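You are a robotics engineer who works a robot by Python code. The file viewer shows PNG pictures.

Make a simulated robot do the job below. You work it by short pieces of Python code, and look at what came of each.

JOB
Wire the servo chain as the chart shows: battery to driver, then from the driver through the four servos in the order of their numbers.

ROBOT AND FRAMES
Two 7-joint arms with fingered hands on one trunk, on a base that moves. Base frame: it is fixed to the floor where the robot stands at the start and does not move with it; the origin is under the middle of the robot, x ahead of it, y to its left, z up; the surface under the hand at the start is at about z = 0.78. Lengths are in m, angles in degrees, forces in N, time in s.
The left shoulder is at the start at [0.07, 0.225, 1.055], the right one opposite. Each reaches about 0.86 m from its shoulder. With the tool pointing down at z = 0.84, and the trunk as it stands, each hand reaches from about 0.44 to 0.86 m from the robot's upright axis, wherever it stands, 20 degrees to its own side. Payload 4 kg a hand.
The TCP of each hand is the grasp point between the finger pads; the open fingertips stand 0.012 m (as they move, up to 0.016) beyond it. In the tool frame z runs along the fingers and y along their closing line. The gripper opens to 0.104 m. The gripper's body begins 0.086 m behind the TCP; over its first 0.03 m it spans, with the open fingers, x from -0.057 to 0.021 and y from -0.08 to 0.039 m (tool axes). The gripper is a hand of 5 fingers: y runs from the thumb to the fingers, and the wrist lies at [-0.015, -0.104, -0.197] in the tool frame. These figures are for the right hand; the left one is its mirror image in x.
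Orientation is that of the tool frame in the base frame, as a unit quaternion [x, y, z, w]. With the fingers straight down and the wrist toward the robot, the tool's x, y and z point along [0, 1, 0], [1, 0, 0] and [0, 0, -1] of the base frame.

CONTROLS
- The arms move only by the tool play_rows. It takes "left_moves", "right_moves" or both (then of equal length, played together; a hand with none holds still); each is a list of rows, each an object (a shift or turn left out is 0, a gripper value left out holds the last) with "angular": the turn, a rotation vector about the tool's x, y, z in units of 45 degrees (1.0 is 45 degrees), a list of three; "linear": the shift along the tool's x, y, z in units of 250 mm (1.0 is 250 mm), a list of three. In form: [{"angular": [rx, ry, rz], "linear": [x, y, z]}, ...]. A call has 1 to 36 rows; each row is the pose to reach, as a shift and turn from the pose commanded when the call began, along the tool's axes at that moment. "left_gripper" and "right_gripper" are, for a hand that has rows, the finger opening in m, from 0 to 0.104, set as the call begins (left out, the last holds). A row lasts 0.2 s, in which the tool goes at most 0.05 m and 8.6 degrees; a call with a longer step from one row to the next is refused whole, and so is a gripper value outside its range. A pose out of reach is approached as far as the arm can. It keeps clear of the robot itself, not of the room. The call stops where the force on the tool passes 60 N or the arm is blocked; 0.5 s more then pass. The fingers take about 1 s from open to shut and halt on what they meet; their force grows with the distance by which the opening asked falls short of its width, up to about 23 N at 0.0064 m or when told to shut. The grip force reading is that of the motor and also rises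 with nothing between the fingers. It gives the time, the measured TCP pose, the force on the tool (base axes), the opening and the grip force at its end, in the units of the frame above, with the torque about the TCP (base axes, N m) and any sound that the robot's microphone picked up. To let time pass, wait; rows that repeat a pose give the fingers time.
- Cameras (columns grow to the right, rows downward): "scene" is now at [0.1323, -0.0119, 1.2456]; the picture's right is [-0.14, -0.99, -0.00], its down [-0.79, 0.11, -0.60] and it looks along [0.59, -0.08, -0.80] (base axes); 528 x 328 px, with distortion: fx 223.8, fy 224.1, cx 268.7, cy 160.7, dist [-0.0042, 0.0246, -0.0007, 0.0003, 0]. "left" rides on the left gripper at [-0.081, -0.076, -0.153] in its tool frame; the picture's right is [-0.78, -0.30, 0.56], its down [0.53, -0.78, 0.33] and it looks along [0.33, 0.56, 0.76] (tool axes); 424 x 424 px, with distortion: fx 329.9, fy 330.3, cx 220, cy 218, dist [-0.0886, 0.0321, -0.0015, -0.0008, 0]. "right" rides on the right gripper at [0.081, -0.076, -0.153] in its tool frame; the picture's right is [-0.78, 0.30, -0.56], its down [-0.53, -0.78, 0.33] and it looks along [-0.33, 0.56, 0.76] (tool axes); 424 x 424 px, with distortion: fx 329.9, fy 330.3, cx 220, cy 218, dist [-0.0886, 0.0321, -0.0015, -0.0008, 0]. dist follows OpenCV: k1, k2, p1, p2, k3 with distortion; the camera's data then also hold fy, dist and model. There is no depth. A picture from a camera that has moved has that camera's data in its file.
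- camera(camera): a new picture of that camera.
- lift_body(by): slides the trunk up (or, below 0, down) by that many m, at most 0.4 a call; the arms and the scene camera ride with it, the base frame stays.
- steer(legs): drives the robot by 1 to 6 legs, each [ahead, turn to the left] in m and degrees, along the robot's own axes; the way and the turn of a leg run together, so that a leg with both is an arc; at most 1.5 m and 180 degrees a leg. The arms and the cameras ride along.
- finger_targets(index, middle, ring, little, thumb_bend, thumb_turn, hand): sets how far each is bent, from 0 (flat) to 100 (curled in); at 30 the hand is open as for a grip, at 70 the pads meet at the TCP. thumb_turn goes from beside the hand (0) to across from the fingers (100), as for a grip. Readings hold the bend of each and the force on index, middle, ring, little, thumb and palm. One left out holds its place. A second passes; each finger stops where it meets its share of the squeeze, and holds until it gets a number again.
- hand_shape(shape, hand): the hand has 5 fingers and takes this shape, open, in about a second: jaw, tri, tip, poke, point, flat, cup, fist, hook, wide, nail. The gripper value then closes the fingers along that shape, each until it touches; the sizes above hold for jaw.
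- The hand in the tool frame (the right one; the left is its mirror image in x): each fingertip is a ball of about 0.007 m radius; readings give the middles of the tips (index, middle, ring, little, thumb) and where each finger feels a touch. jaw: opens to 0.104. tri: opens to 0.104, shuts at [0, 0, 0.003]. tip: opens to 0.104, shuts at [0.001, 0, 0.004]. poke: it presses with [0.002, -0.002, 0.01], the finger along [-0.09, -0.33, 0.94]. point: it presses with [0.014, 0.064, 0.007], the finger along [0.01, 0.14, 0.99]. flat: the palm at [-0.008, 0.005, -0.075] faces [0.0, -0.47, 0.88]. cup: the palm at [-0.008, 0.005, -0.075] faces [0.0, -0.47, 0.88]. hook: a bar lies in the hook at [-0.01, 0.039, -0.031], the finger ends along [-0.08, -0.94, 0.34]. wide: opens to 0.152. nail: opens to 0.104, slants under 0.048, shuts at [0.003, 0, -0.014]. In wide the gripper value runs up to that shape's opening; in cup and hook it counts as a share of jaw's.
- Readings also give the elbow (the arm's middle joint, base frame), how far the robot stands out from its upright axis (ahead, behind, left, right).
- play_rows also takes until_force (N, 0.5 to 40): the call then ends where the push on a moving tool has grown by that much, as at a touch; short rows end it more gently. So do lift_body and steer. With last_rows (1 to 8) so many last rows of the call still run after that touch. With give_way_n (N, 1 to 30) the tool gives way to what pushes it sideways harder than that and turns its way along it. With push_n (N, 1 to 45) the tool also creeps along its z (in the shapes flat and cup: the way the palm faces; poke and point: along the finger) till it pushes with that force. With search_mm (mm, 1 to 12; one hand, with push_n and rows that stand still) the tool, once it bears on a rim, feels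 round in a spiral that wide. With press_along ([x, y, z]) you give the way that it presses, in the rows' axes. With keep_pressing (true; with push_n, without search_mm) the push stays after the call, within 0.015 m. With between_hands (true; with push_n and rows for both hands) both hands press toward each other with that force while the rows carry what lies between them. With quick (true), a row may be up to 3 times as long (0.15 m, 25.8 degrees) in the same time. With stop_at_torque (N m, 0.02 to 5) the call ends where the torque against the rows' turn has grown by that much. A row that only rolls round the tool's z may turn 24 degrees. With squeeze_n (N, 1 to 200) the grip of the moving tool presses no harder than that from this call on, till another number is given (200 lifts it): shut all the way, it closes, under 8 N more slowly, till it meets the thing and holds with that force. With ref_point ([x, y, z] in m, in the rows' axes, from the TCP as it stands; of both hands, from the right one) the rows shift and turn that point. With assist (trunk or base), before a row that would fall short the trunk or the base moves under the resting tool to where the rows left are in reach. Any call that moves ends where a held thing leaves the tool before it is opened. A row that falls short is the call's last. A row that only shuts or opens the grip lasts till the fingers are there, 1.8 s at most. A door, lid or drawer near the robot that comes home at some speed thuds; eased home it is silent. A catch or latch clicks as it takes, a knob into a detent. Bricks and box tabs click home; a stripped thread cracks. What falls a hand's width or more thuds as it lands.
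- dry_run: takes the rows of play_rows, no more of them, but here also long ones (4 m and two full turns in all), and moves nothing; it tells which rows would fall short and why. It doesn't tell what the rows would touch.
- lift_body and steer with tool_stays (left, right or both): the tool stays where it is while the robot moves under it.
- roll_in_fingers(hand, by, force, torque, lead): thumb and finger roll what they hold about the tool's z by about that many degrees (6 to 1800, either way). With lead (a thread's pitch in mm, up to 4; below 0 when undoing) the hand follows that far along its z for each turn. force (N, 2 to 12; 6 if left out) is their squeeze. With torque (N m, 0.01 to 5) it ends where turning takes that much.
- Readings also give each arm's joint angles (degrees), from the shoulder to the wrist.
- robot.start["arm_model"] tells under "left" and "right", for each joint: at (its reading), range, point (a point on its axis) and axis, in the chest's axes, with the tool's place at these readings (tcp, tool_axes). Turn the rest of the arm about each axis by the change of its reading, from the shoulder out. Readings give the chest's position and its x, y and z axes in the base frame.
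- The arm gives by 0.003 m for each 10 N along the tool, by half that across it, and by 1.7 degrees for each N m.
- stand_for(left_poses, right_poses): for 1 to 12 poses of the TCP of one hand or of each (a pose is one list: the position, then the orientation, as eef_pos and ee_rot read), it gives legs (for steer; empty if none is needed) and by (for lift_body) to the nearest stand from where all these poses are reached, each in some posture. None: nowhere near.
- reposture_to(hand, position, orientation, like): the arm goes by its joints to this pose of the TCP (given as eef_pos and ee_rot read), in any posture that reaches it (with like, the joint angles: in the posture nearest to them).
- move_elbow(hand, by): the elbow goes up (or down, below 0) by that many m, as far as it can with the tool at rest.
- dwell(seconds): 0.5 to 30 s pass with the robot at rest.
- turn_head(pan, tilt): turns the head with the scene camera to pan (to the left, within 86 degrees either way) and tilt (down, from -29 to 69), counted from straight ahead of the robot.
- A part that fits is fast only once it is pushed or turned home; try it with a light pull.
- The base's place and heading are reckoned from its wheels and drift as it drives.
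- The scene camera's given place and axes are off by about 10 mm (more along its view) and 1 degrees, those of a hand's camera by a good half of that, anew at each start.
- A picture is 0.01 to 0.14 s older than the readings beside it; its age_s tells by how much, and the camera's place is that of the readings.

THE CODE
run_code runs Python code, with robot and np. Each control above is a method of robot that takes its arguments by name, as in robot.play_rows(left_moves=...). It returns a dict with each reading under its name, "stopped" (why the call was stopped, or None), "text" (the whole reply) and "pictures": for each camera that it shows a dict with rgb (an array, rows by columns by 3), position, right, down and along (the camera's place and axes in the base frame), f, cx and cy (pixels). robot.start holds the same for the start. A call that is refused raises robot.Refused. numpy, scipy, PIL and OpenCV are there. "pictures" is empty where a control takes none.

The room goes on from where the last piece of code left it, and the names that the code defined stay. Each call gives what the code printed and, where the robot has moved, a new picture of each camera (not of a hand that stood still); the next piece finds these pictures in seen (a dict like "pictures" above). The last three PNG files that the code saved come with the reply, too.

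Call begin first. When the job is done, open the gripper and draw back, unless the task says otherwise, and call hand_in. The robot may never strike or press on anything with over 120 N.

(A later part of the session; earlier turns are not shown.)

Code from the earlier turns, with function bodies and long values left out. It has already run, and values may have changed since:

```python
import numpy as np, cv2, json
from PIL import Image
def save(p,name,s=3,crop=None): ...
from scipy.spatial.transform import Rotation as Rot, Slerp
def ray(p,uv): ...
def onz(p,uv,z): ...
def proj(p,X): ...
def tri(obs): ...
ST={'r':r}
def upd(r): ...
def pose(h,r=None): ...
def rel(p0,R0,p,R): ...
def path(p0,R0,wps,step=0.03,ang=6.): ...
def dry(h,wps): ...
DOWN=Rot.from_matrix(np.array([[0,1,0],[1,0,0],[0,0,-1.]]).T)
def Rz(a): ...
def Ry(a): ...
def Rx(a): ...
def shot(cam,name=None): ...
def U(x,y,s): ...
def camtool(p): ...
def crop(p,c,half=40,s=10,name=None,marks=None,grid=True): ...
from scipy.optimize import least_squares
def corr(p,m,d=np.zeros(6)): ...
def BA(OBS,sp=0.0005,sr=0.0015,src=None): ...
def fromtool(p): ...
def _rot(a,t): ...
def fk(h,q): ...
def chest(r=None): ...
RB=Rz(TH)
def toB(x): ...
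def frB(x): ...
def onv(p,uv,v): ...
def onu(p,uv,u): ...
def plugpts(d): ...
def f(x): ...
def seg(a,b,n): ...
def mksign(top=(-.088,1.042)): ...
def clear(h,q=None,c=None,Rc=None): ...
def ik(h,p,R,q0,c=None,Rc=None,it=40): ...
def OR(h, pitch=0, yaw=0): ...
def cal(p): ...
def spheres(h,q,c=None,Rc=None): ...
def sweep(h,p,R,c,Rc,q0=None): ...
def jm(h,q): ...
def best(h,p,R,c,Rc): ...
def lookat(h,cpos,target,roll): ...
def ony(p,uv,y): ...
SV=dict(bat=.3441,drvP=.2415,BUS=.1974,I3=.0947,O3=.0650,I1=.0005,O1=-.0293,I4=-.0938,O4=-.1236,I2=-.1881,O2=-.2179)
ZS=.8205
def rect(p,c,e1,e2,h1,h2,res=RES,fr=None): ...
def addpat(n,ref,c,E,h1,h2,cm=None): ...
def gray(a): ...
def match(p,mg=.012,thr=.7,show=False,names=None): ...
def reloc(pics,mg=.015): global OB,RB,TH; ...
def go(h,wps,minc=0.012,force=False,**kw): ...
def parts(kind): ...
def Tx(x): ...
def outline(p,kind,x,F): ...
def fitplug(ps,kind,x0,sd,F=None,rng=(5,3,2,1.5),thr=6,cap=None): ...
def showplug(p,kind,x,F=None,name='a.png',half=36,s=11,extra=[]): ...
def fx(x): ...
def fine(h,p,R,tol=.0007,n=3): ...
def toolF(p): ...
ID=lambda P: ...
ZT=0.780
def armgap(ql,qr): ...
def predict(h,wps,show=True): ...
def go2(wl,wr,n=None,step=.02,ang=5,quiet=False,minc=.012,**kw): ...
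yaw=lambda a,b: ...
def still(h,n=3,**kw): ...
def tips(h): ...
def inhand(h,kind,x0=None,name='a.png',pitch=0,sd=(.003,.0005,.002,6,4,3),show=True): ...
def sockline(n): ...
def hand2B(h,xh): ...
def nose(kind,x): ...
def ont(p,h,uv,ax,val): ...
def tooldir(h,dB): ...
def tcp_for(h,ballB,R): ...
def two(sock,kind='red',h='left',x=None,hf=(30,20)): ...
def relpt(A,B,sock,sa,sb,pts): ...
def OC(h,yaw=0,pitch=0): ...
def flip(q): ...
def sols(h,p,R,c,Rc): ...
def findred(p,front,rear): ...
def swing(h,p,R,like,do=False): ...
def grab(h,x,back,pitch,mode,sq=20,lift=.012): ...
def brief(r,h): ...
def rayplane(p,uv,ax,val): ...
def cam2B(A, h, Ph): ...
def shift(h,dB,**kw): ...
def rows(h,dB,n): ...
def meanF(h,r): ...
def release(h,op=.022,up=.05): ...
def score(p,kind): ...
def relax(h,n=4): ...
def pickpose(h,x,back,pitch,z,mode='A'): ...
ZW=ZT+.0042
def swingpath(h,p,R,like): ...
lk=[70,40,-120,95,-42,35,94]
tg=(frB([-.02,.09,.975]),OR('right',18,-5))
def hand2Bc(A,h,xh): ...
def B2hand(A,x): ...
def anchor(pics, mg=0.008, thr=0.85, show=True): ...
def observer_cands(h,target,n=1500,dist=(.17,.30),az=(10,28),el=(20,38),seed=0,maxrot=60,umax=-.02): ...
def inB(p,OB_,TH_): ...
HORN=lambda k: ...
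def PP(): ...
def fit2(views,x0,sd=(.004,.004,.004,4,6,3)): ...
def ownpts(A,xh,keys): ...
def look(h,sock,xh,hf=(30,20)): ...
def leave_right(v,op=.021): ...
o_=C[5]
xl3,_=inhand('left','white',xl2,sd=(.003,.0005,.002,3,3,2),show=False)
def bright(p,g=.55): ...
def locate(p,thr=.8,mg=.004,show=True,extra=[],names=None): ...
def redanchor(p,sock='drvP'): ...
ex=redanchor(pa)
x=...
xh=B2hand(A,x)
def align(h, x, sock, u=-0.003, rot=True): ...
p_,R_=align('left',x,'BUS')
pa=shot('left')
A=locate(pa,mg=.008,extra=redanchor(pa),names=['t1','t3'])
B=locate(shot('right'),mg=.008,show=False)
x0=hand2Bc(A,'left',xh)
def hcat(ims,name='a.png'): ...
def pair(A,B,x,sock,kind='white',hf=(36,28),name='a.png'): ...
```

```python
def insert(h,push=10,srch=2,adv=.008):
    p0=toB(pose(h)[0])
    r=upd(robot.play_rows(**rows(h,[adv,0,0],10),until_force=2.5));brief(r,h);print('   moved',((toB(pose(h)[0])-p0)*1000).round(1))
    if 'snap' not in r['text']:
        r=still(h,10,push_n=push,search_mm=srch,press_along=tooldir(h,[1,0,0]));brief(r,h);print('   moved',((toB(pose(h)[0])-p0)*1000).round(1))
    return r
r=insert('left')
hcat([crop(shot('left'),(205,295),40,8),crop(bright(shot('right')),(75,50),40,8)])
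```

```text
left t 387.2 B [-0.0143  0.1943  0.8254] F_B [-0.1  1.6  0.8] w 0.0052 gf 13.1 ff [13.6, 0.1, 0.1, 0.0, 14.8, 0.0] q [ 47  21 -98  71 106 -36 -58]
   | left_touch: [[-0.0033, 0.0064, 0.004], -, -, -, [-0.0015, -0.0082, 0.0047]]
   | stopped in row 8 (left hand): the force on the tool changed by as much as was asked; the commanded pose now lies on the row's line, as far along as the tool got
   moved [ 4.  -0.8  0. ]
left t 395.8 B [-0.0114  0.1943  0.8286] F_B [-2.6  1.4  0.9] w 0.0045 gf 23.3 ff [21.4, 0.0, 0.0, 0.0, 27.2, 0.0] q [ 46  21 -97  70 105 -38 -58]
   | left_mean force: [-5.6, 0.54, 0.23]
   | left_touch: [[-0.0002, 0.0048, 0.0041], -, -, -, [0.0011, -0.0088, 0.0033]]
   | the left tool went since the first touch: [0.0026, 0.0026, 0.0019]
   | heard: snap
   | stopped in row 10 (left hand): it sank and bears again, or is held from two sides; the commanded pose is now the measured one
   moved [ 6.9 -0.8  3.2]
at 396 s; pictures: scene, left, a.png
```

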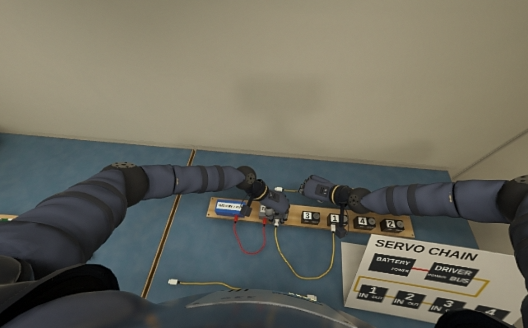

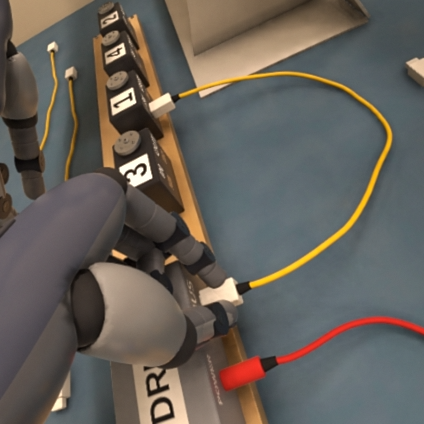

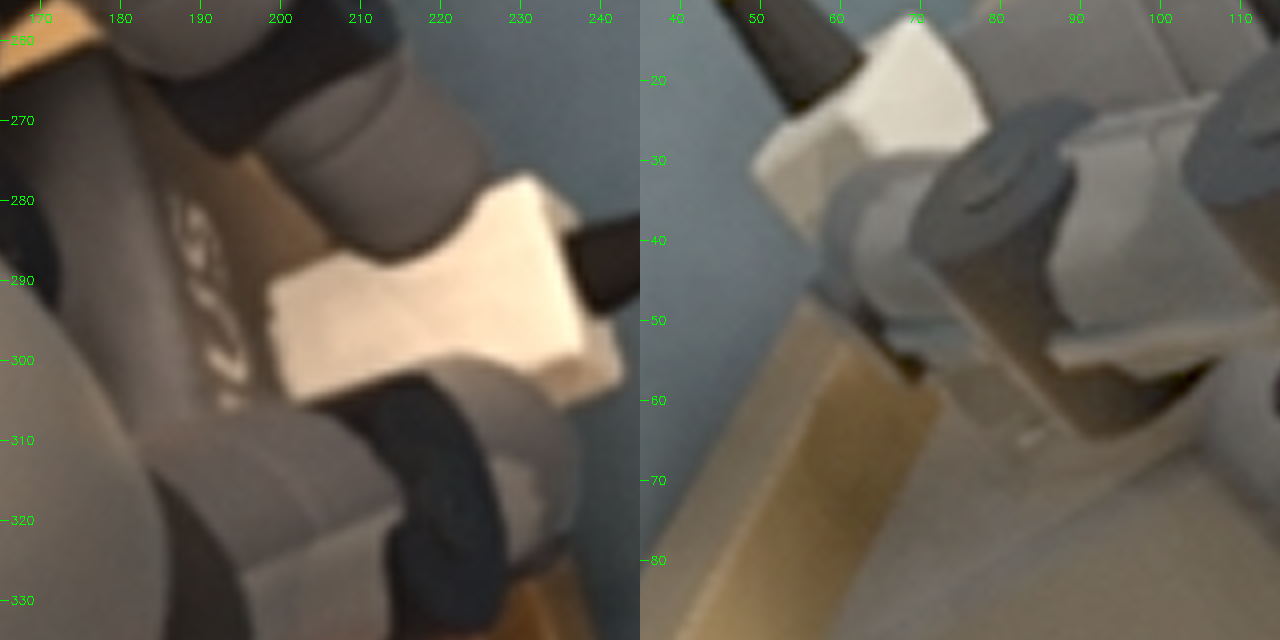

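```python
r=still('left',5,push_n=12,press_along=tooldir('left',[1,0,0]));brief(r,'left')
release('left',op=.021,up=.07)
r=go('left',[(frB([.0,.30,.95]),OR('left',5,30))],quiet=True)
r=go('right',[(o_[6]+[0,0,.06]+RB.apply([.015,.015,0]),o_[7]),(frB([.10,.02,1.0]),OR('right',10,-20))],quiet=True)
A=locate(shot('left'),mg=.008,names=['t1','t3','drvL','drvR','batR','batL']);save(A,'a.png',2)
S=shot('scene');save(S,'b.png',3)
```

```text
left t 397.0 B [-0.008   0.1949  0.8279] F_B [-11.3   1.6   0.3] w 0.0055 gf 22.8 ff [22.8, 0.0, 0.0, 0.0, 28.7, 0.0] q [ 46  20 -96  68 106 -39 -59]
   | left_mean force: [-7.88, 0.76, 0.34]
   | left_touch: [[-0.0016, 0.0048, 0.0045], -, -, -, [-0.0014, -0.0096, 0.0032]]
   F [-1.2  0.6 -0.4] [-0.0094  0.1952  0.8279]
left t 403.4 B [-0.0096  0.1955  0.8282] F_B [-1.8  0.8  0.2] w 0.0221 gf 0.0 ff [0.0, 0.1, 0.0, 0.0, 1.6, 0.0] q [ 46  21 -96  70 105 -38 -58]
   | left_mean force: [-1.0, -0.41, 0.35]
   | left_touch: [-, -, -, -, [0.0082, -0.0279, -0.0163]]
batR:0.99(1.7,0.5) drvL:0.97(1.7,0.6) drvR:0.97(1.8,0.4) t3:0.98(2.5,0.4) t1:0.98(2.9,0.4) 
  loc [ 0.5  0.9 -0.3] [ 0.14 -0.01  0.04] res [ 0.   0.1 -0.1 -0.1  0.1 -0.1  0.   0.1 -0.   0. ]
at 410 s; pictures: scene, right, left, a.png, b.png
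```

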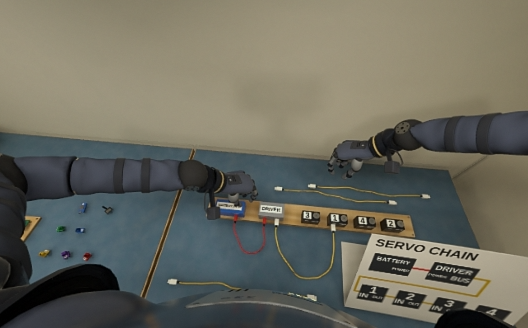

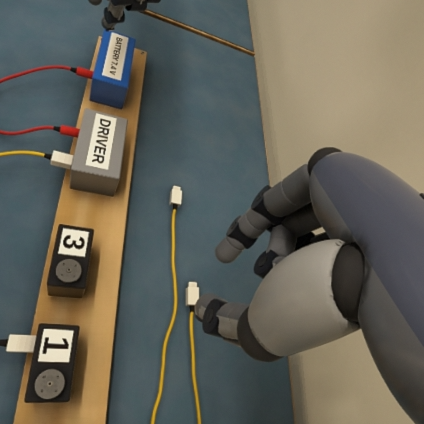

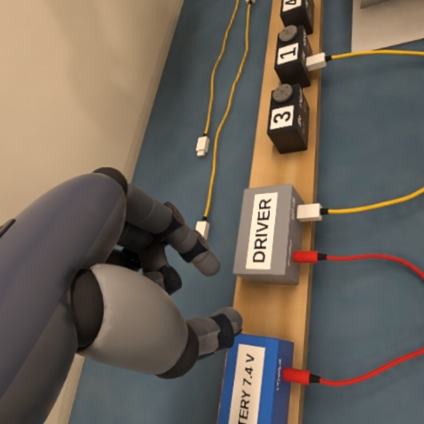

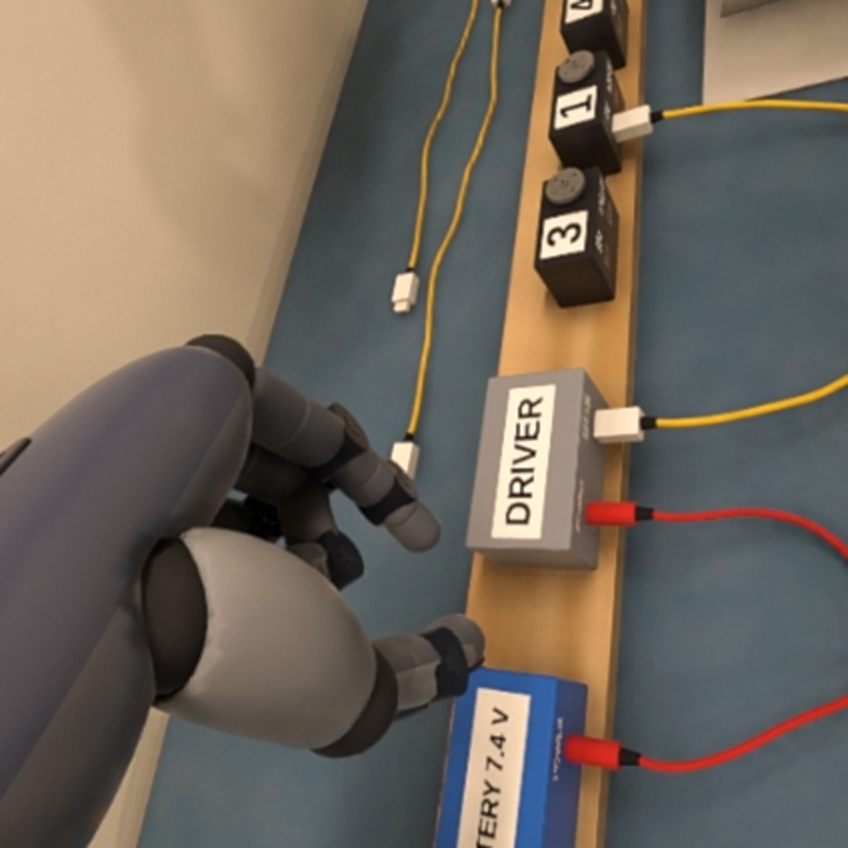

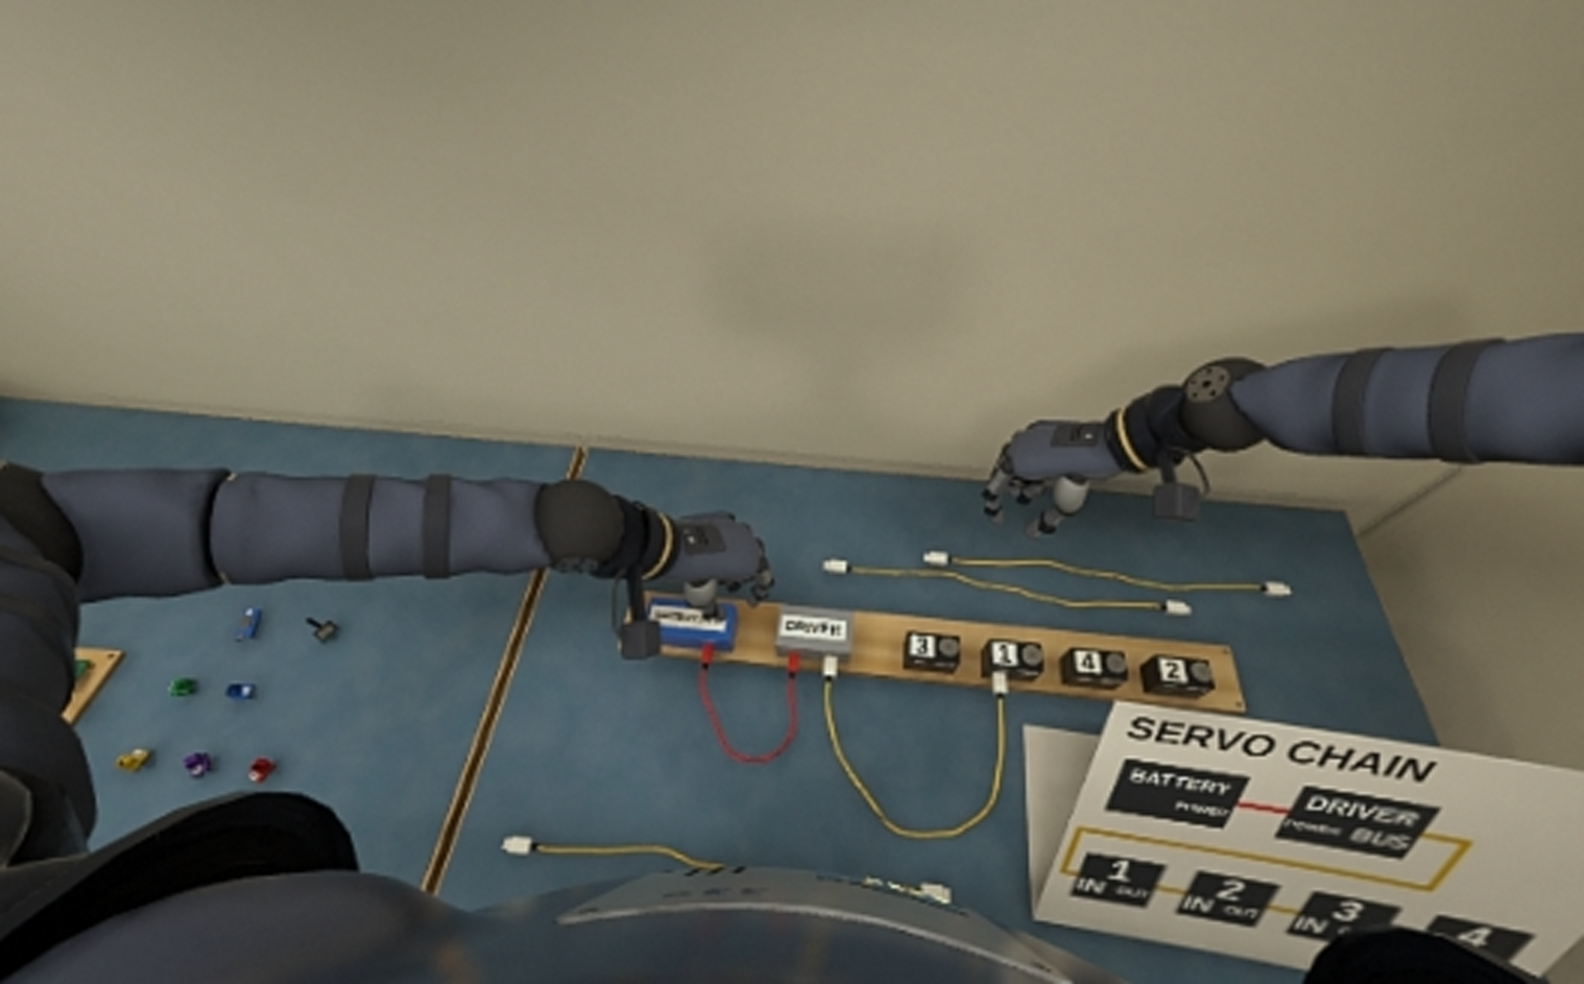

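```python
Bq=cal(shot('right'))
def findwhite(p,front,rear):
    a=toB(onz(p,front,ZW+.004));b=toB(onz(p,rear,ZW+.004));a[2]=ZW
    return fitplug(p,'white',np.r_[a,yaw(a,b),0,0],[.004,.004,.0001,8,.3,.3])
x3L=findwhite(Bq,(176,189),(176,205));x4L=findwhite(Bq,(193,286),(192.5,306));print(fx(x3L),fx(x4L))
def hover(h,x,back,pitch,via=[],op=.026):
    p_,R_=pickpose(h,x,back,pitch,ZT+.022)
    w=via+[(p_+[0,0,.07],R_),(p_,R_)];predict(h,w+[(p_-[0,0,.015],R_)])
    r=go(h,w,step=.018,ang=5,grip=op,quiet=True);fine(h,p_,R_)
    p=cal(shot(h));x=fitplug(p,'white',x,[.005,.005,.0001,6,.3,.3],rng=(9,6,3,2,1.5));print(fx(x));showplug(p,'white',x,half=40,s=8)
    return x
x3L=hover('left',x3L,.016,14,via=[(frB([.08,.25,.93]),OR('left',10,70))])
```

```text
pos [137.6 213.8 784.2] ypr [90.3  0.  -0. ] pos [164.3  76.2 784.2] ypr [96.5  0.  -0. ]
left pred q [ 29.  12. -71.  62.  -2. -38.  81.] err 0.0 jm 31.1 {}
pos [134.2 210.9 784.2] ypr [88.7  0.   0. ]
at 416 s; pictures: scene, left, a.png
```

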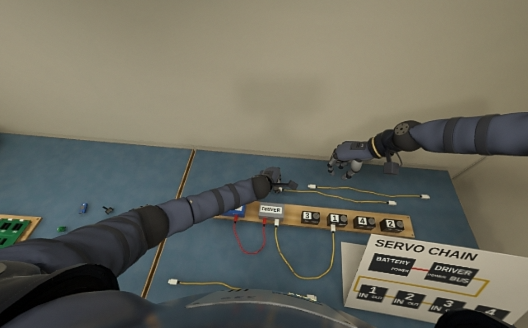

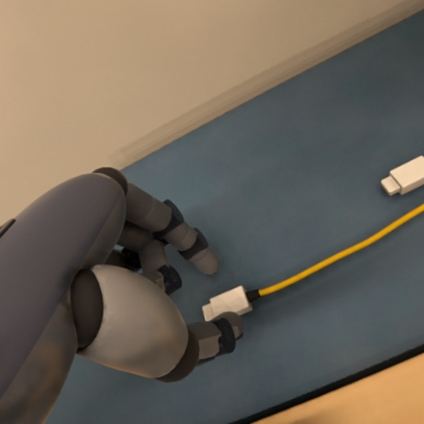

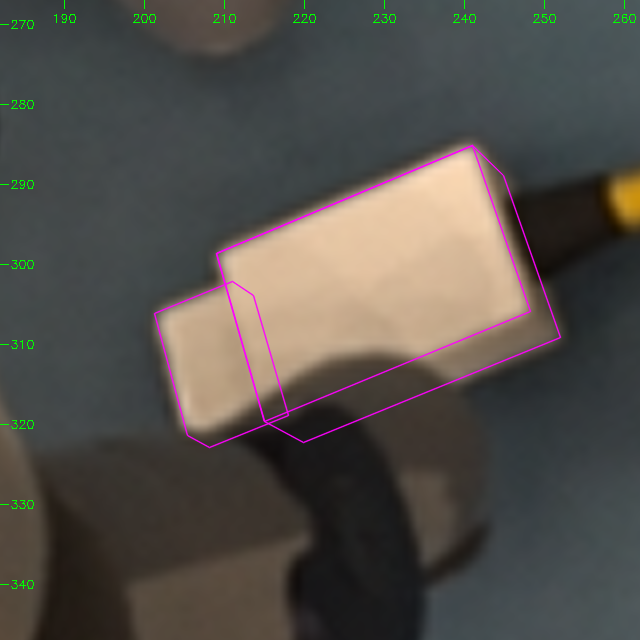

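```python
r=grab('left',x3L,.017,14,'A',sq=200)
def mono(h,pitch,back=.015,name='a.png',show=True):
    return inhand(h,'white',[back,.002 if h=='left' else -.002,-.002,0,-pitch,0],sd=(.003,.0002,.003,2.5,1.5,1.5),name=name,show=show)[0]
xl=mono('left',15)
r=go('left',[(frB([.122,.27,.803]),OR('left',14,90)),(frB([.122,.55,.803]),OR('left',14,90))],step=.014)
r=go('right',[(frB([.12,.08,.97]),OR('right',19,-60))],quiet=True)
Bq=cal(shot('right'));save(Bq,'b.png',2)
```

```text
left t 420.7 B [0.1358 0.1942 0.7932] F_B [0.2 1.4 2.1] w 0.0257 gf 0.0 ff [0.2, 0.0, 0.0, 0.0, 2.6, 0.0] q [ 29  12 -71  62  -2 -38  80]
   | left_mean force: [-0.19, 0.47, 2.06]
   | left_touch: [-, -, -, -, [0.0055, -0.0227, 0.0112]]
left t 425.0 B [0.1348 0.1936 0.8024] F_B [ 0.2 -0.7 -1. ] w 0.005 gf 9.9 ff [11.1, 0.0, 0.0, 0.1, 11.2, 0.1] q [ 29  13 -71  66  -1 -40  79]
   | left_mean force: [0.14, -0.06, 0.02]
   | left_touch: [[-0.0007, 0.0048, 0.0039], -, -, -, [0.0013, -0.0088, 0.0034]]
   tips [-0.0013, 0.0091, 0.0041] [0.0009, -0.0134, 0.0028] bend [67.0, 100.0, 100.0, 100.0, 67.0, 100.0]
   inhand pos [17.2  2.  -2.5] ypr [ -3.2 -15.2   0.1]
left t 430.8 B [0.123  0.5513 0.8046] F_B [0.1 0.4 0.4] w 0.0046 gf 10.5 ff [11.0, 0.1, 0.0, 0.0, 11.0, 0.0] q [ 37  52 -88  66  28  -4  69]
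   | left_touch: [[-0.0005, 0.0051, 0.0046], -, -, -, [-0.0003, -0.0091, 0.0039]]
   err [0.7822 1.3785 1.6079] 0.23
at 433 s; pictures: scene, right, left, a.png, b.png
```

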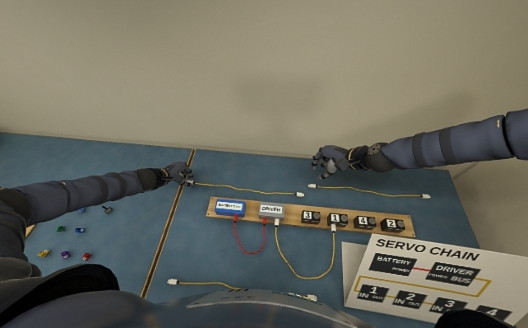

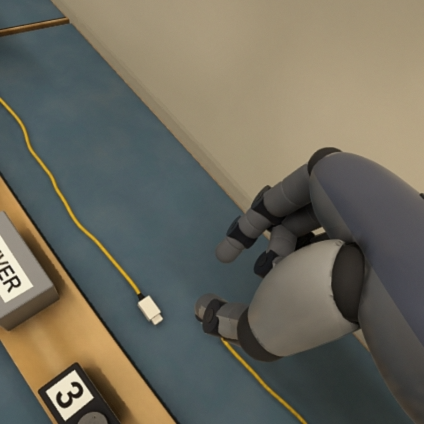

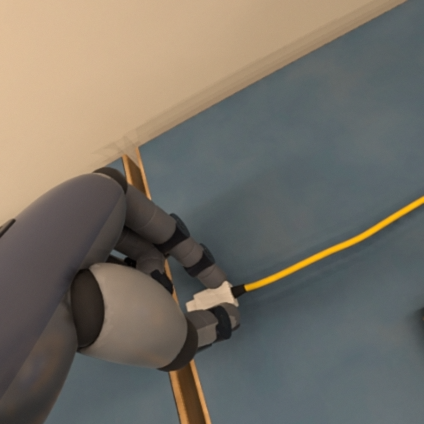

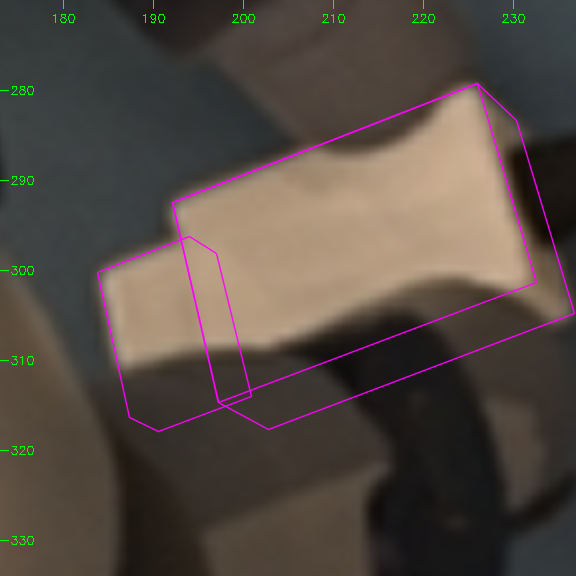

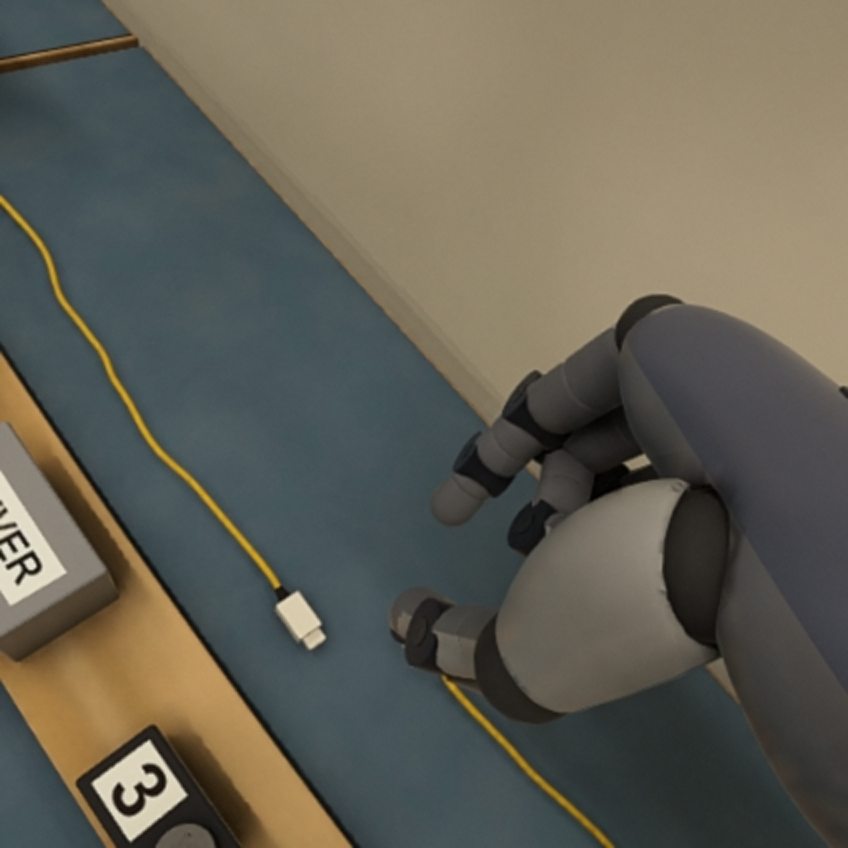

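```python
x3R=findwhite(Bq,(154,314),(145,300));print(fx(x3R),ST['r']['right_joint angles'])
p_,R_=pickpose('right',x3R,.0175,19,ZT+.008);predict('right',[(p_+[0,0,.08],R_),(p_,R_)])
x3R=hover('right',x3R,.0175,19)
brief(ST['r'],'right');print(clear('right'))
```

```text
pos [118.8 105.6 784.2] ypr [-91.7  -0.    0. ] [92.0, 35.7, -142.6, 98.3, -15.8, -8.2, 137.1]
right pred q [  61.   18. -135.   73.  -10.  -35.  153.] err 0.0 jm 4.5 {'fore': 0.051}
right pred q [  61.   18. -135.   73.  -10.  -35.  153.] err 0.0 jm 4.4 {'fore': 0.05}
pos [122.2 104.1 784.2] ypr [-83.2  -0.    0.1]
right t 436.0 B [0.1207 0.1217 0.8051] F_B [ 0.7 -0.3  0.6] w 0.0265 gf 0.0 ff [0.0, 0.1, 0.1, 0.0, 0.0, 0.1] q [  55   25 -119   76   -6  -35  135]
{'upper': 0.122, 'fore': 0.04, 'wrist': 0.104, 'cam': 0.207, 'stalk': 0.189, 'palm': 0.156, 'fing': 0.258, 'wallR': 0.315, 'table': 0.153}
at 436 s; pictures: scene, right, a.png
```

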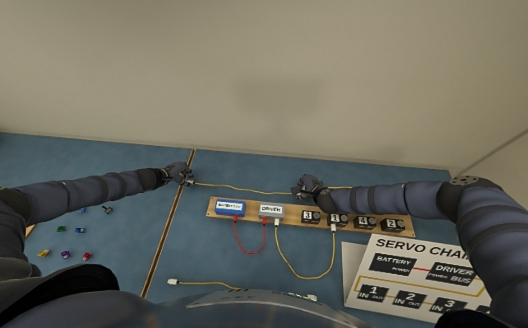

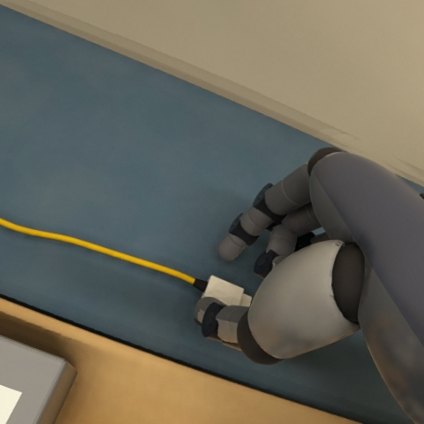

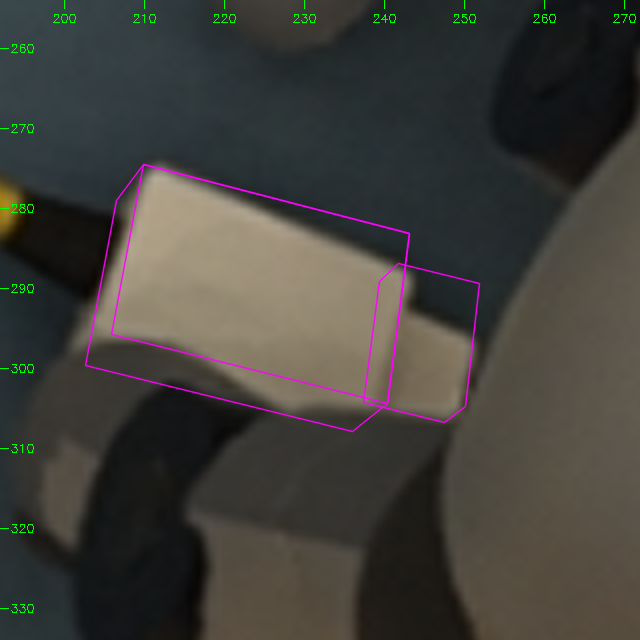

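```python
_outline=outline
SKIP={'on':False}
def outline(p,kind,x,F):
    S,N,H=_outline(p,kind,x,F)
    if SKIP['on'] and kind=='white':
        k=(N[:,1]<.6)&~((S[:,0]>.003)&(np.abs(N[:,0])>.7)&(S[:,1]*(1 if p['cam']=='left' else -1)>-.001));S,N=S[k],N[k]
    return S,N,H
def masked(f,*a,**k):
    SKIP['on']=True
    try: return f(*a,**k)
    finally: SKIP['on']=False
def hover(h,x,back,pitch,via=[],op=.026):
    p_,R_=pickpose(h,x,back,pitch,ZT+.022)
    w=via+[(p_+[0,0,.07],R_),(p_,R_)];predict(h,w+[(p_-[0,0,.015],R_)])
    r=go(h,w,step=.018,ang=5,grip=op,quiet=True);fine(h,p_,R_)
    p=cal(shot(h));x=masked(fitplug,p,'white',x,[.005,.005,.0001,6,.3,.3],rng=(9,6,3,2,1.5));print(fx(x));showplug(p,'white',x,half=40,s=8)
    return x
def mono(h,pitch,back=.015,name='a.png',show=True):
    return masked(inhand,h,'white',[back,.002 if h=='left' else -.002,-.002,0,-pitch,0],sd=(.003,.0002,.003,2.5,1.5,1.5),name=name,show=show)[0]
p=cal(shot('right'));x3R=masked(fitplug,p,'white',np.r_[.119,.105,ZW,-91.7,0,0],[.005,.005,.0001,6,.3,.3],rng=(6,3,2,1.5));print(fx(x3R));a=showplug(p,'white',x3R,half=36,s=8,name='b.png')
assert abs(x3R[3]+91.7)<4
r=grab('right',x3R,.0175,19,'A',sq=200)
xr=mono('right',20,.016)
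```

```text
pos [118.9 103.9 784.2] ypr [-92.8  -0.   -0. ]
right t 440.3 B [0.1232 0.1216 0.7925] F_B [ 0.8 -0.2  3.8] w 0.0229 gf 0.1 ff [0.7, 0.1, 0.0, 0.1, 2.7, 0.1] q [  53   24 -118   73   -8  -34  135]
   | right_mean force: [-0.04, -0.58, 1.99]
   | right_touch: [[-0.0057, 0.0201, 0.0116], -, -, -, [-0.0061, -0.0215, 0.0107]]
right t 444.1 B [0.1219 0.1213 0.8036] F_B [0.1 0.3 1. ] w 0.0059 gf 10.5 ff [10.8, 0.1, 0.1, 0.0, 10.8, 0.0] q [  54   25 -118   76   -6  -35  134]
   | right_mean force: [0.0, 0.2, -0.28]
   | right_touch: [[0.0015, 0.0064, 0.0038], -, -, -, [0.0001, -0.008, 0.0019]]
   tips [0.0019, 0.0098, 0.0033] [-0.0005, -0.0129, 0.0038] bend [66.0, 100.0, 100.0, 100.0, 66.0, 100.0]
   inhand pos [17.8 -2.   3. ] ypr [  4.1 -20.8   0.1]
at 444 s; pictures: scene, right, b.png, a.png
```

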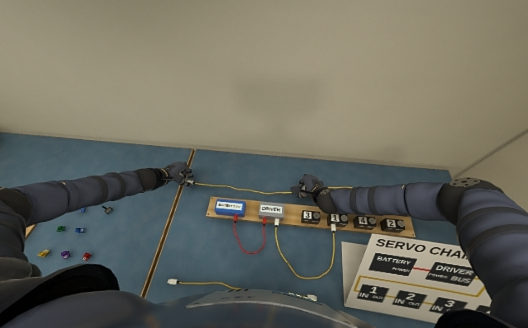

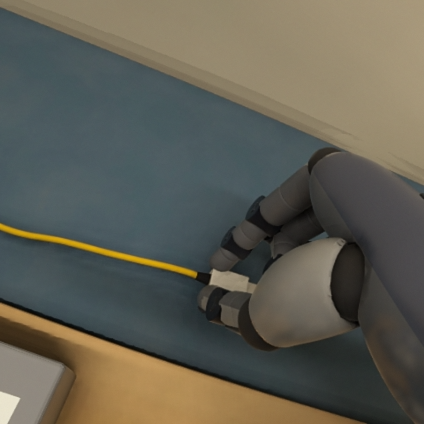

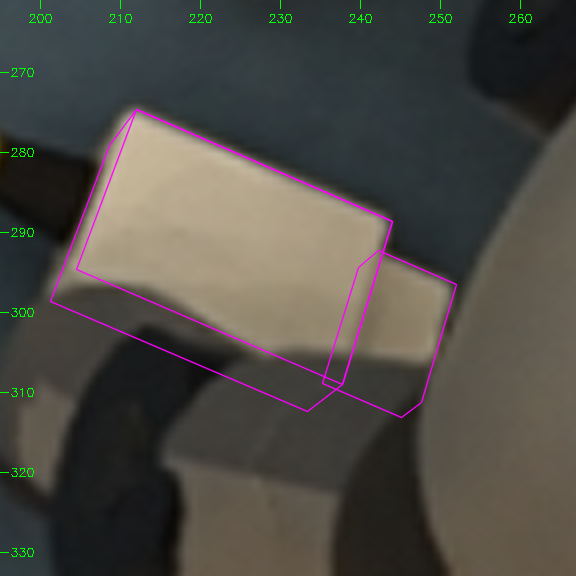

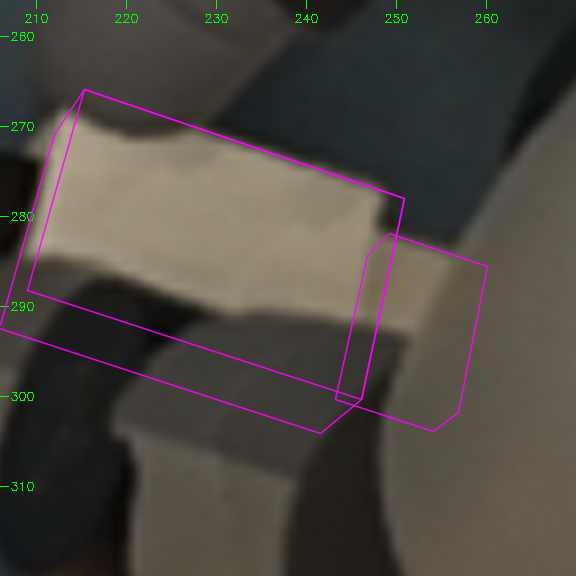

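```python
r=upd(robot.play_rows(**rows('right',[0,0,-.0105],5),until_force=2))
r=still('right',5,grip=.026)
r=shift('right',[0,0,.013],step=.006)
p=cal(shot('right'));x3R=masked(fitplug,p,'white',x3R,[.005,.005,.0001,6,.3,.3],rng=(6,3,2,1.5));print(fx(x3R));a=showplug(p,'white',x3R,half=32,s=9,name=None)
r=grab('right',x3R,.015,19,'A',sq=200)
xr=mono('right',20,.016,name='b.png')
hcat([a,np.array(Image.open('b.png'))],'b.png')
```

```text
pos [120.4 104.1 784.2] ypr [-90.8  -0.1  -0. ]
right t 453.5 B [0.1231 0.1161 0.7926] F_B [ 0.3 -0.5  2.7] w 0.0252 gf 0.1 ff [2.4, 0.0, 0.0, 0.0, 0.5, 0.1] q [  53   25 -117   73   -8  -32  134]
   | right_mean force: [-0.2, -0.39, 2.33]
   | right_touch: [[-0.0054, 0.0202, 0.0108], -, -, -, [-0.0061, -0.0219, 0.0111]]
right t 457.2 B [0.1233 0.1152 0.8042] F_B [ 0.9  0.3 -0.3] w 0.0072 gf 10.6 ff [10.0, 0.1, 0.0, 0.0, 10.0, 0.0] q [  54   26 -117   76   -7  -33  132]
   | right_mean force: [-0.01, 0.24, -0.02]
   | right_touch: [[0.0012, 0.005, 0.0044], -, -, -, [0.0001, -0.0083, 0.0032]]
   tips [0.0008, 0.01, 0.0039] [-0.0001, -0.0132, 0.0031] bend [67.0, 100.0, 100.0, 100.0, 66.0, 100.0]
   inhand pos [13.3 -1.9 -0.6] ypr [  4.  -21.7  -0.1]
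at 457 s; pictures: scene, right, b.png
```

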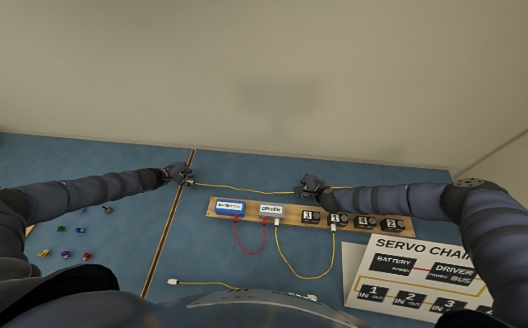

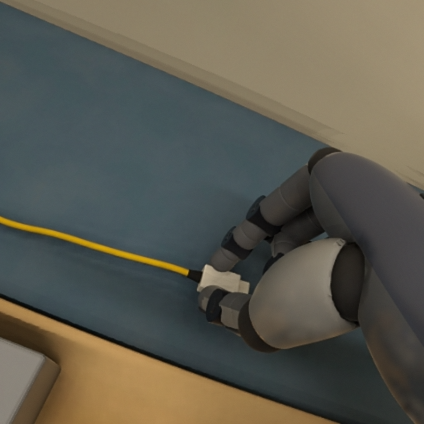

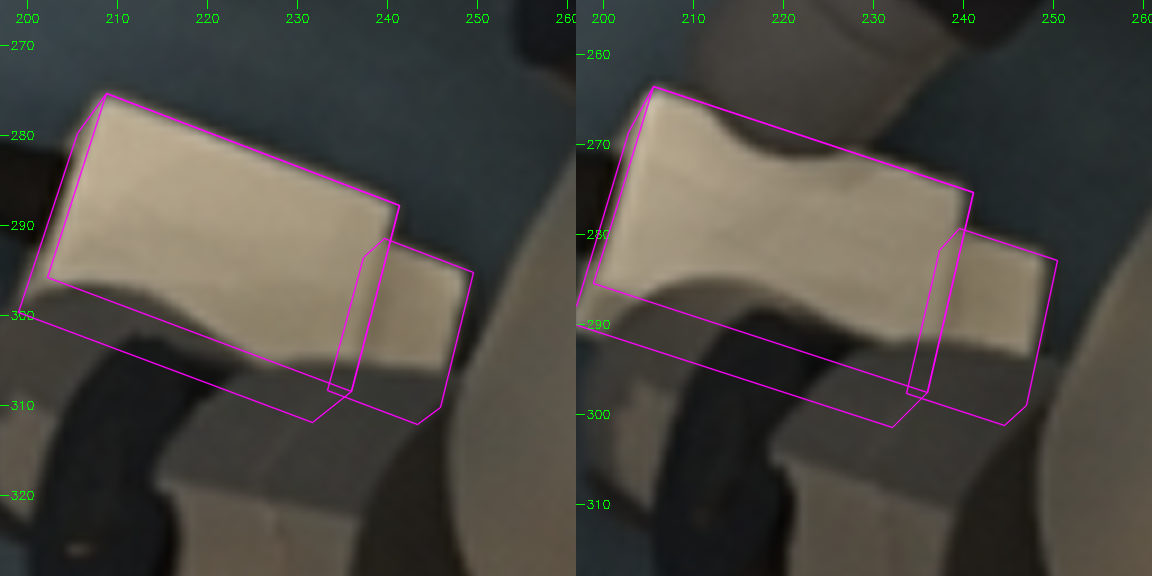

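```python
wl=[(frB([.122,.53,.85]),OR('left',14,85)),(frB([.11,.49,.94]),OR('left',14,70)),(frB([.04,.39,.96]),OR('left',14,30))]
wr=[(frB([.122,.12,.85]),OR('right',20,-88)),(frB([.11,.12,.94]),OR('right',20,-80)),(frB([.08,.08,.98]),OR('right',20,-70))]
r=go2(wl,wr,step=.015,ang=4)
tg=(frB([-.01,.05,.98]),OR('right',21,0));lk=[80,42,-122,95,-42,40,105]
swingpath('right',*tg,lk);swing('right',*tg,lk)
```

```text
pred [  94.   46. -147.  101.   -4.   12.   91.] [  86.   45. -133.  110.    7.  -23.  113.] ik 0.0132 maxdist 0.435 {'Rfore': 0.04}
Traceback (most recent call last):
  File "code99", line 4, in <module>
    r=go2(wl,wr,step=.015,ang=4)
  File "code30", line 22, in go2
    if min(mn.values())<minc or em>.002: raise RuntimeError('guard')
                                         ^^^^^^^^^^^^^^^^^^^^^^^^^^^
RuntimeError: guard
at 457 s; pictures: none, as the robot has not moved
```

```python
wl=[(frB([.122,.535,.85]),OR('left',14,90)),(frB([.10,.49,.95]),OR('left',14,90))]
wr=[(frB([.122,.12,.85]),OR('right',20,-88)),(frB([.10,.12,.96]),OR('right',20,-85))]
r=go2(wl,wr,step=.015,ang=4)
tl=(frB([.0,.38,.96]),OR('left',14,10));ll=[52,60,-92,105,95,-35,-40]
swingpath('left',*tl,ll);swing('left',*tl,ll)
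tg=(frB([-.0,.07,.98]),OR('right',21,0));lk=[80,42,-122,95,-42,40,105]
swingpath('right',*tg,lk);swing('right',*tg,lk)
```

```text
pred [ 42.  68. -81. 105.  27. -29.  73.] [  76.   38. -124.  108.    9.  -41.  122.] ik 0.0002 maxdist 0.435 {'Rfore': 0.04}
left t 460.0 B [0.0971 0.4893 0.9503] F_B [ 0.1 -0.5 -0.6] w 0.0051 gf 9.7 ff [11.9, 0.0, 0.1, 0.1, 12.0, 0.0] q [ 41  68 -79 106  28 -30  72]
   | left_touch: [[-0.0007, 0.0035, 0.004], -, -, -, [-0.0003, -0.0096, 0.0036]]
right t 460.0 B [0.0991 0.1216 0.9598] F_B [-0.1  0.1  0.3] w 0.0075 gf 10.7 ff [10.3, 0.0, 0.0, 0.1, 10.3, 0.0] q [  76   38 -124  108    9  -42  122]
   | right_touch: [[0.0008, 0.0064, 0.0041], -, -, -, [0.0005, -0.0076, 0.0026]]
   [0.098 0.488 0.951] [90. 14.  0.]
   [0.076 0.475 0.937] [78.  9.  6.]
   [0.053 0.458 0.931] [63.  8. 11.]
   [0.031 0.436 0.933] [47. 10. 12.]
   [0.013 0.41  0.943] [29. 13.  9.]
   [0.   0.38 0.96] [10. 14. -0.]
q1 [ 55.  58. -90. 101. 106. -45. -51.] e 0.0 box [-0.26  0.34  0.93] [0.14 0.77 1.34] {}
   [0.099 0.121 0.96 ] [-85.  20.  -0.]
   [0.098 0.15  0.979] [-67.  24.   6.]
   [0.081 0.163 0.991] [-48.  24.  10.]
   [0.054 0.155 0.993] [-30.  22.  11.]
   [0.024 0.124 0.988] [-14.  21.   7.]
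   [0.   0.07 0.98] [-0. 21. -0.]
q1 [  84.   41. -126.   96.  -42.   40.  114.] e 0.0 box [-0.1  -0.28  0.96] [0.15 0.19 1.41] {}
at 460 s; pictures: scene, right, left
```

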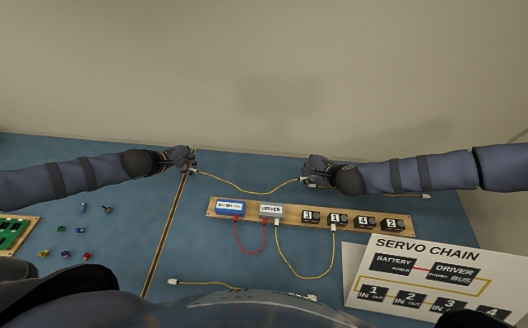

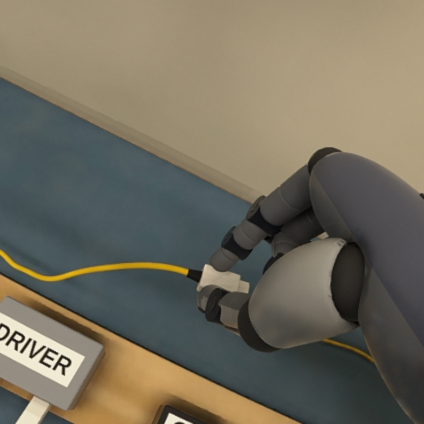

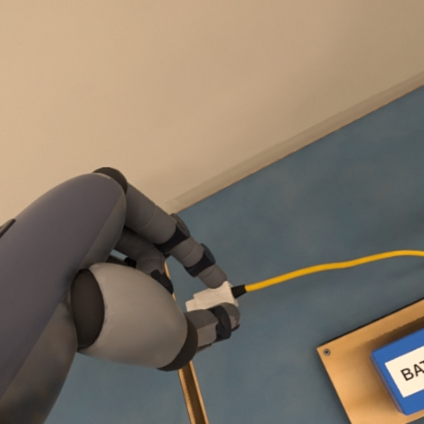

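```python
r=swing('left',*tl,ll,do=True)
r=swing('right',*tg,lk,do=True)
xl=mono('left',15,.017,name='a.png');xr=mono('right',21,.0135,name='b.png');hcat([np.array(Image.open(n)) for n in('a.png','b.png')],'b.png')
import os;os.remove('a.png')
w=[(frB([-.012,-.188,.95]),OR('right',22,0)),(frB([-.018,-.188,.88]),OR('right',23,0)),(frB([-.028,-.188,.858]),OR('right',24,0)),(frB([-.029,-.188,.845]),OR('right',22,0)),(frB([-.027,-.188,.826]),OR('right',20,0))]
predict('right',w)
```

```text
q1 [ 55.  58. -90. 101. 106. -45. -51.] e 0.0 box [-0.26  0.34  0.93] [0.14 0.77 1.34] {}
left t 463.1 B [-0.      0.3807  0.9603] F_B [0.4 0.4 0.3] w 0.0039 gf 10.4 ff [11.2, 0.0, 0.0, 0.0, 11.2, 0.0] q [ 50  57 -85 101 104 -47 -51]
   | left_touch: [[-0.0029, 0.0041, 0.0045], -, -, -, [-0.0011, -0.0099, 0.0042]]
q1 [  83.   41. -126.   95.  -42.   40.  114.] e 0.0 box [-0.1  -0.28  0.96] [0.15 0.19 1.41] {}
right t 465.9 B [-0.0003  0.0691  0.9805] F_B [-0.7  0.6  0.7] w 0.0062 gf 10.4 ff [10.3, 0.0, 0.0, 0.0, 10.3, 0.1] q [  84   41 -126   96  -42   40  114]
   | right_touch: [[0.0005, 0.0055, 0.0044], -, -, -, [0.0, -0.008, 0.0032]]
   inhand pos [17.4  2.  -4.1] ypr [ -2.6 -15.4  -0. ]
   inhand pos [13.6 -2.  -2.8] ypr [ -1.3 -21.6  -0.2]
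right pred q [  56.   49. -120.   50.  -27.   63.   64.] err 0.0 jm 20.9 {'fore': 0.058, 'cam': 0.023, 'stalk': 0.042, 'fing': 0.055}
at 466 s; pictures: scene, right, left, b.png
```

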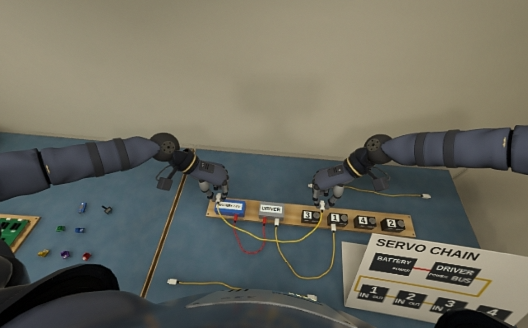

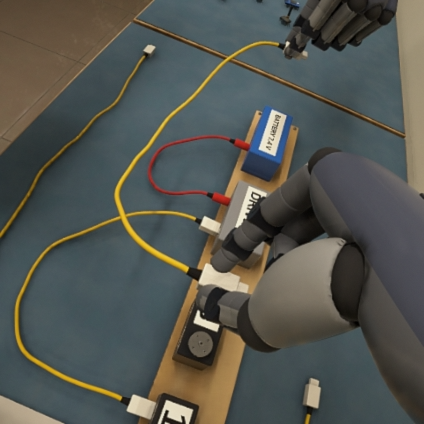

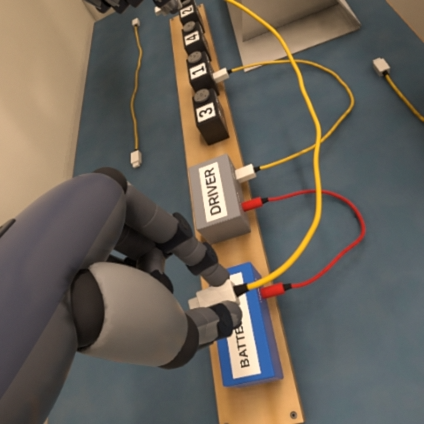

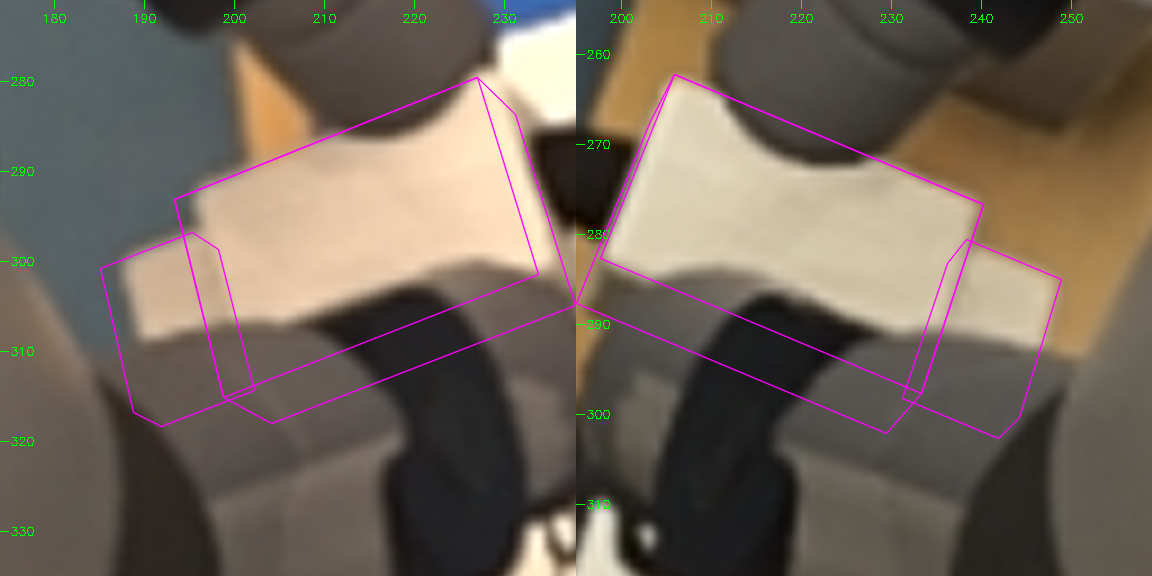

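```python
wl=[(frB([-.015,.25,.96]),OR('left',14,5)),(frB([-.02,.12,.93]),Rx(0)*OR('left',8,5))]
wr=[(frB([-.005,-.06,.975]),OR('right',22,0)),w[0]]
r=go2(wl,wr,step=.015,ang=4)
Ro=RB*Rx(-18)*RB.inv()*OR('left',0,8)
r=go2([(frB([-.025,.10,.885]),Ro)],[w[1]],step=.012,ang=4,quiet=True)
r=go('right',w[2:4]+[(frB([-.028,-.188,.832]),OR('right',20,0))],step=.005,ang=2,until_force=3)
A,B=look('right','I2',xr)
```

```text
pred [ 53.  20. -95.  94.  68. -40. -10.] [  77.   62. -125.   72.  -36.   67.   80.] ik 0.0 maxdist 0.312 {}
left t 470.7 B [-0.0197  0.1198  0.9308] F_B [ 0.3 -0.5 -0.7] w 0.0039 gf 10.5 ff [11.0, 0.0, 0.0, 0.1, 10.9, 0.0] q [ 52  20 -94  94  68 -41 -11]
   | left_touch: [[-0.0031, 0.0043, 0.0042], -, -, -, [-0.0018, -0.0093, 0.0041]]
right t 470.7 B [-0.0104 -0.1863  0.9504] F_B [-0.4  0.5  0.2] w 0.0077 gf 10.2 ff [10.8, 0.1, 0.1, 0.0, 10.7, 0.0] q [  75   62 -123   72  -37   67   80]
   | right_touch: [[0.0011, 0.0059, 0.0042], -, -, -, [0.0003, -0.0078, 0.0035]]
pred [ 42.  23. -95.  89.  65. -15. -22.] [  64.   54. -121.   59.  -32.   66.   72.] ik 0.0001 maxdist 0.307 {'Rcam': 0.045}
right t 475.1 B [-0.0268 -0.1875  0.8341] F_B [ 0.4 -0.4  0.1] w 0.0074 gf 10.7 ff [10.6, 0.0, 0.0, 0.1, 10.6, 0.0] q [  56   49 -119   51  -28   64   65]
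   | right_touch: [[0.0012, 0.0059, 0.0038], -, -, -, [0.0016, -0.008, 0.0029]]
   err [1.0989 0.6516 2.1079] 0.48
   clear {'cam': 0.021, 'stalk': 0.042, 'fing': 0.056}
O1:0.83(-1.3,-0.8) I4:0.87(-2.2,-1.1) O4:0.81(-2.7,-1.1) t1:0.90(-0.8,1.3) 
  loc [-0.2  0.9  0.9] [ 0.02  0.01 -0.13] res [ 0.2 -0.1  0.2 -0.1  0.2 -0.1 -1.2  0.3]
at 475 s; pictures: scene, right, left, a.png
```

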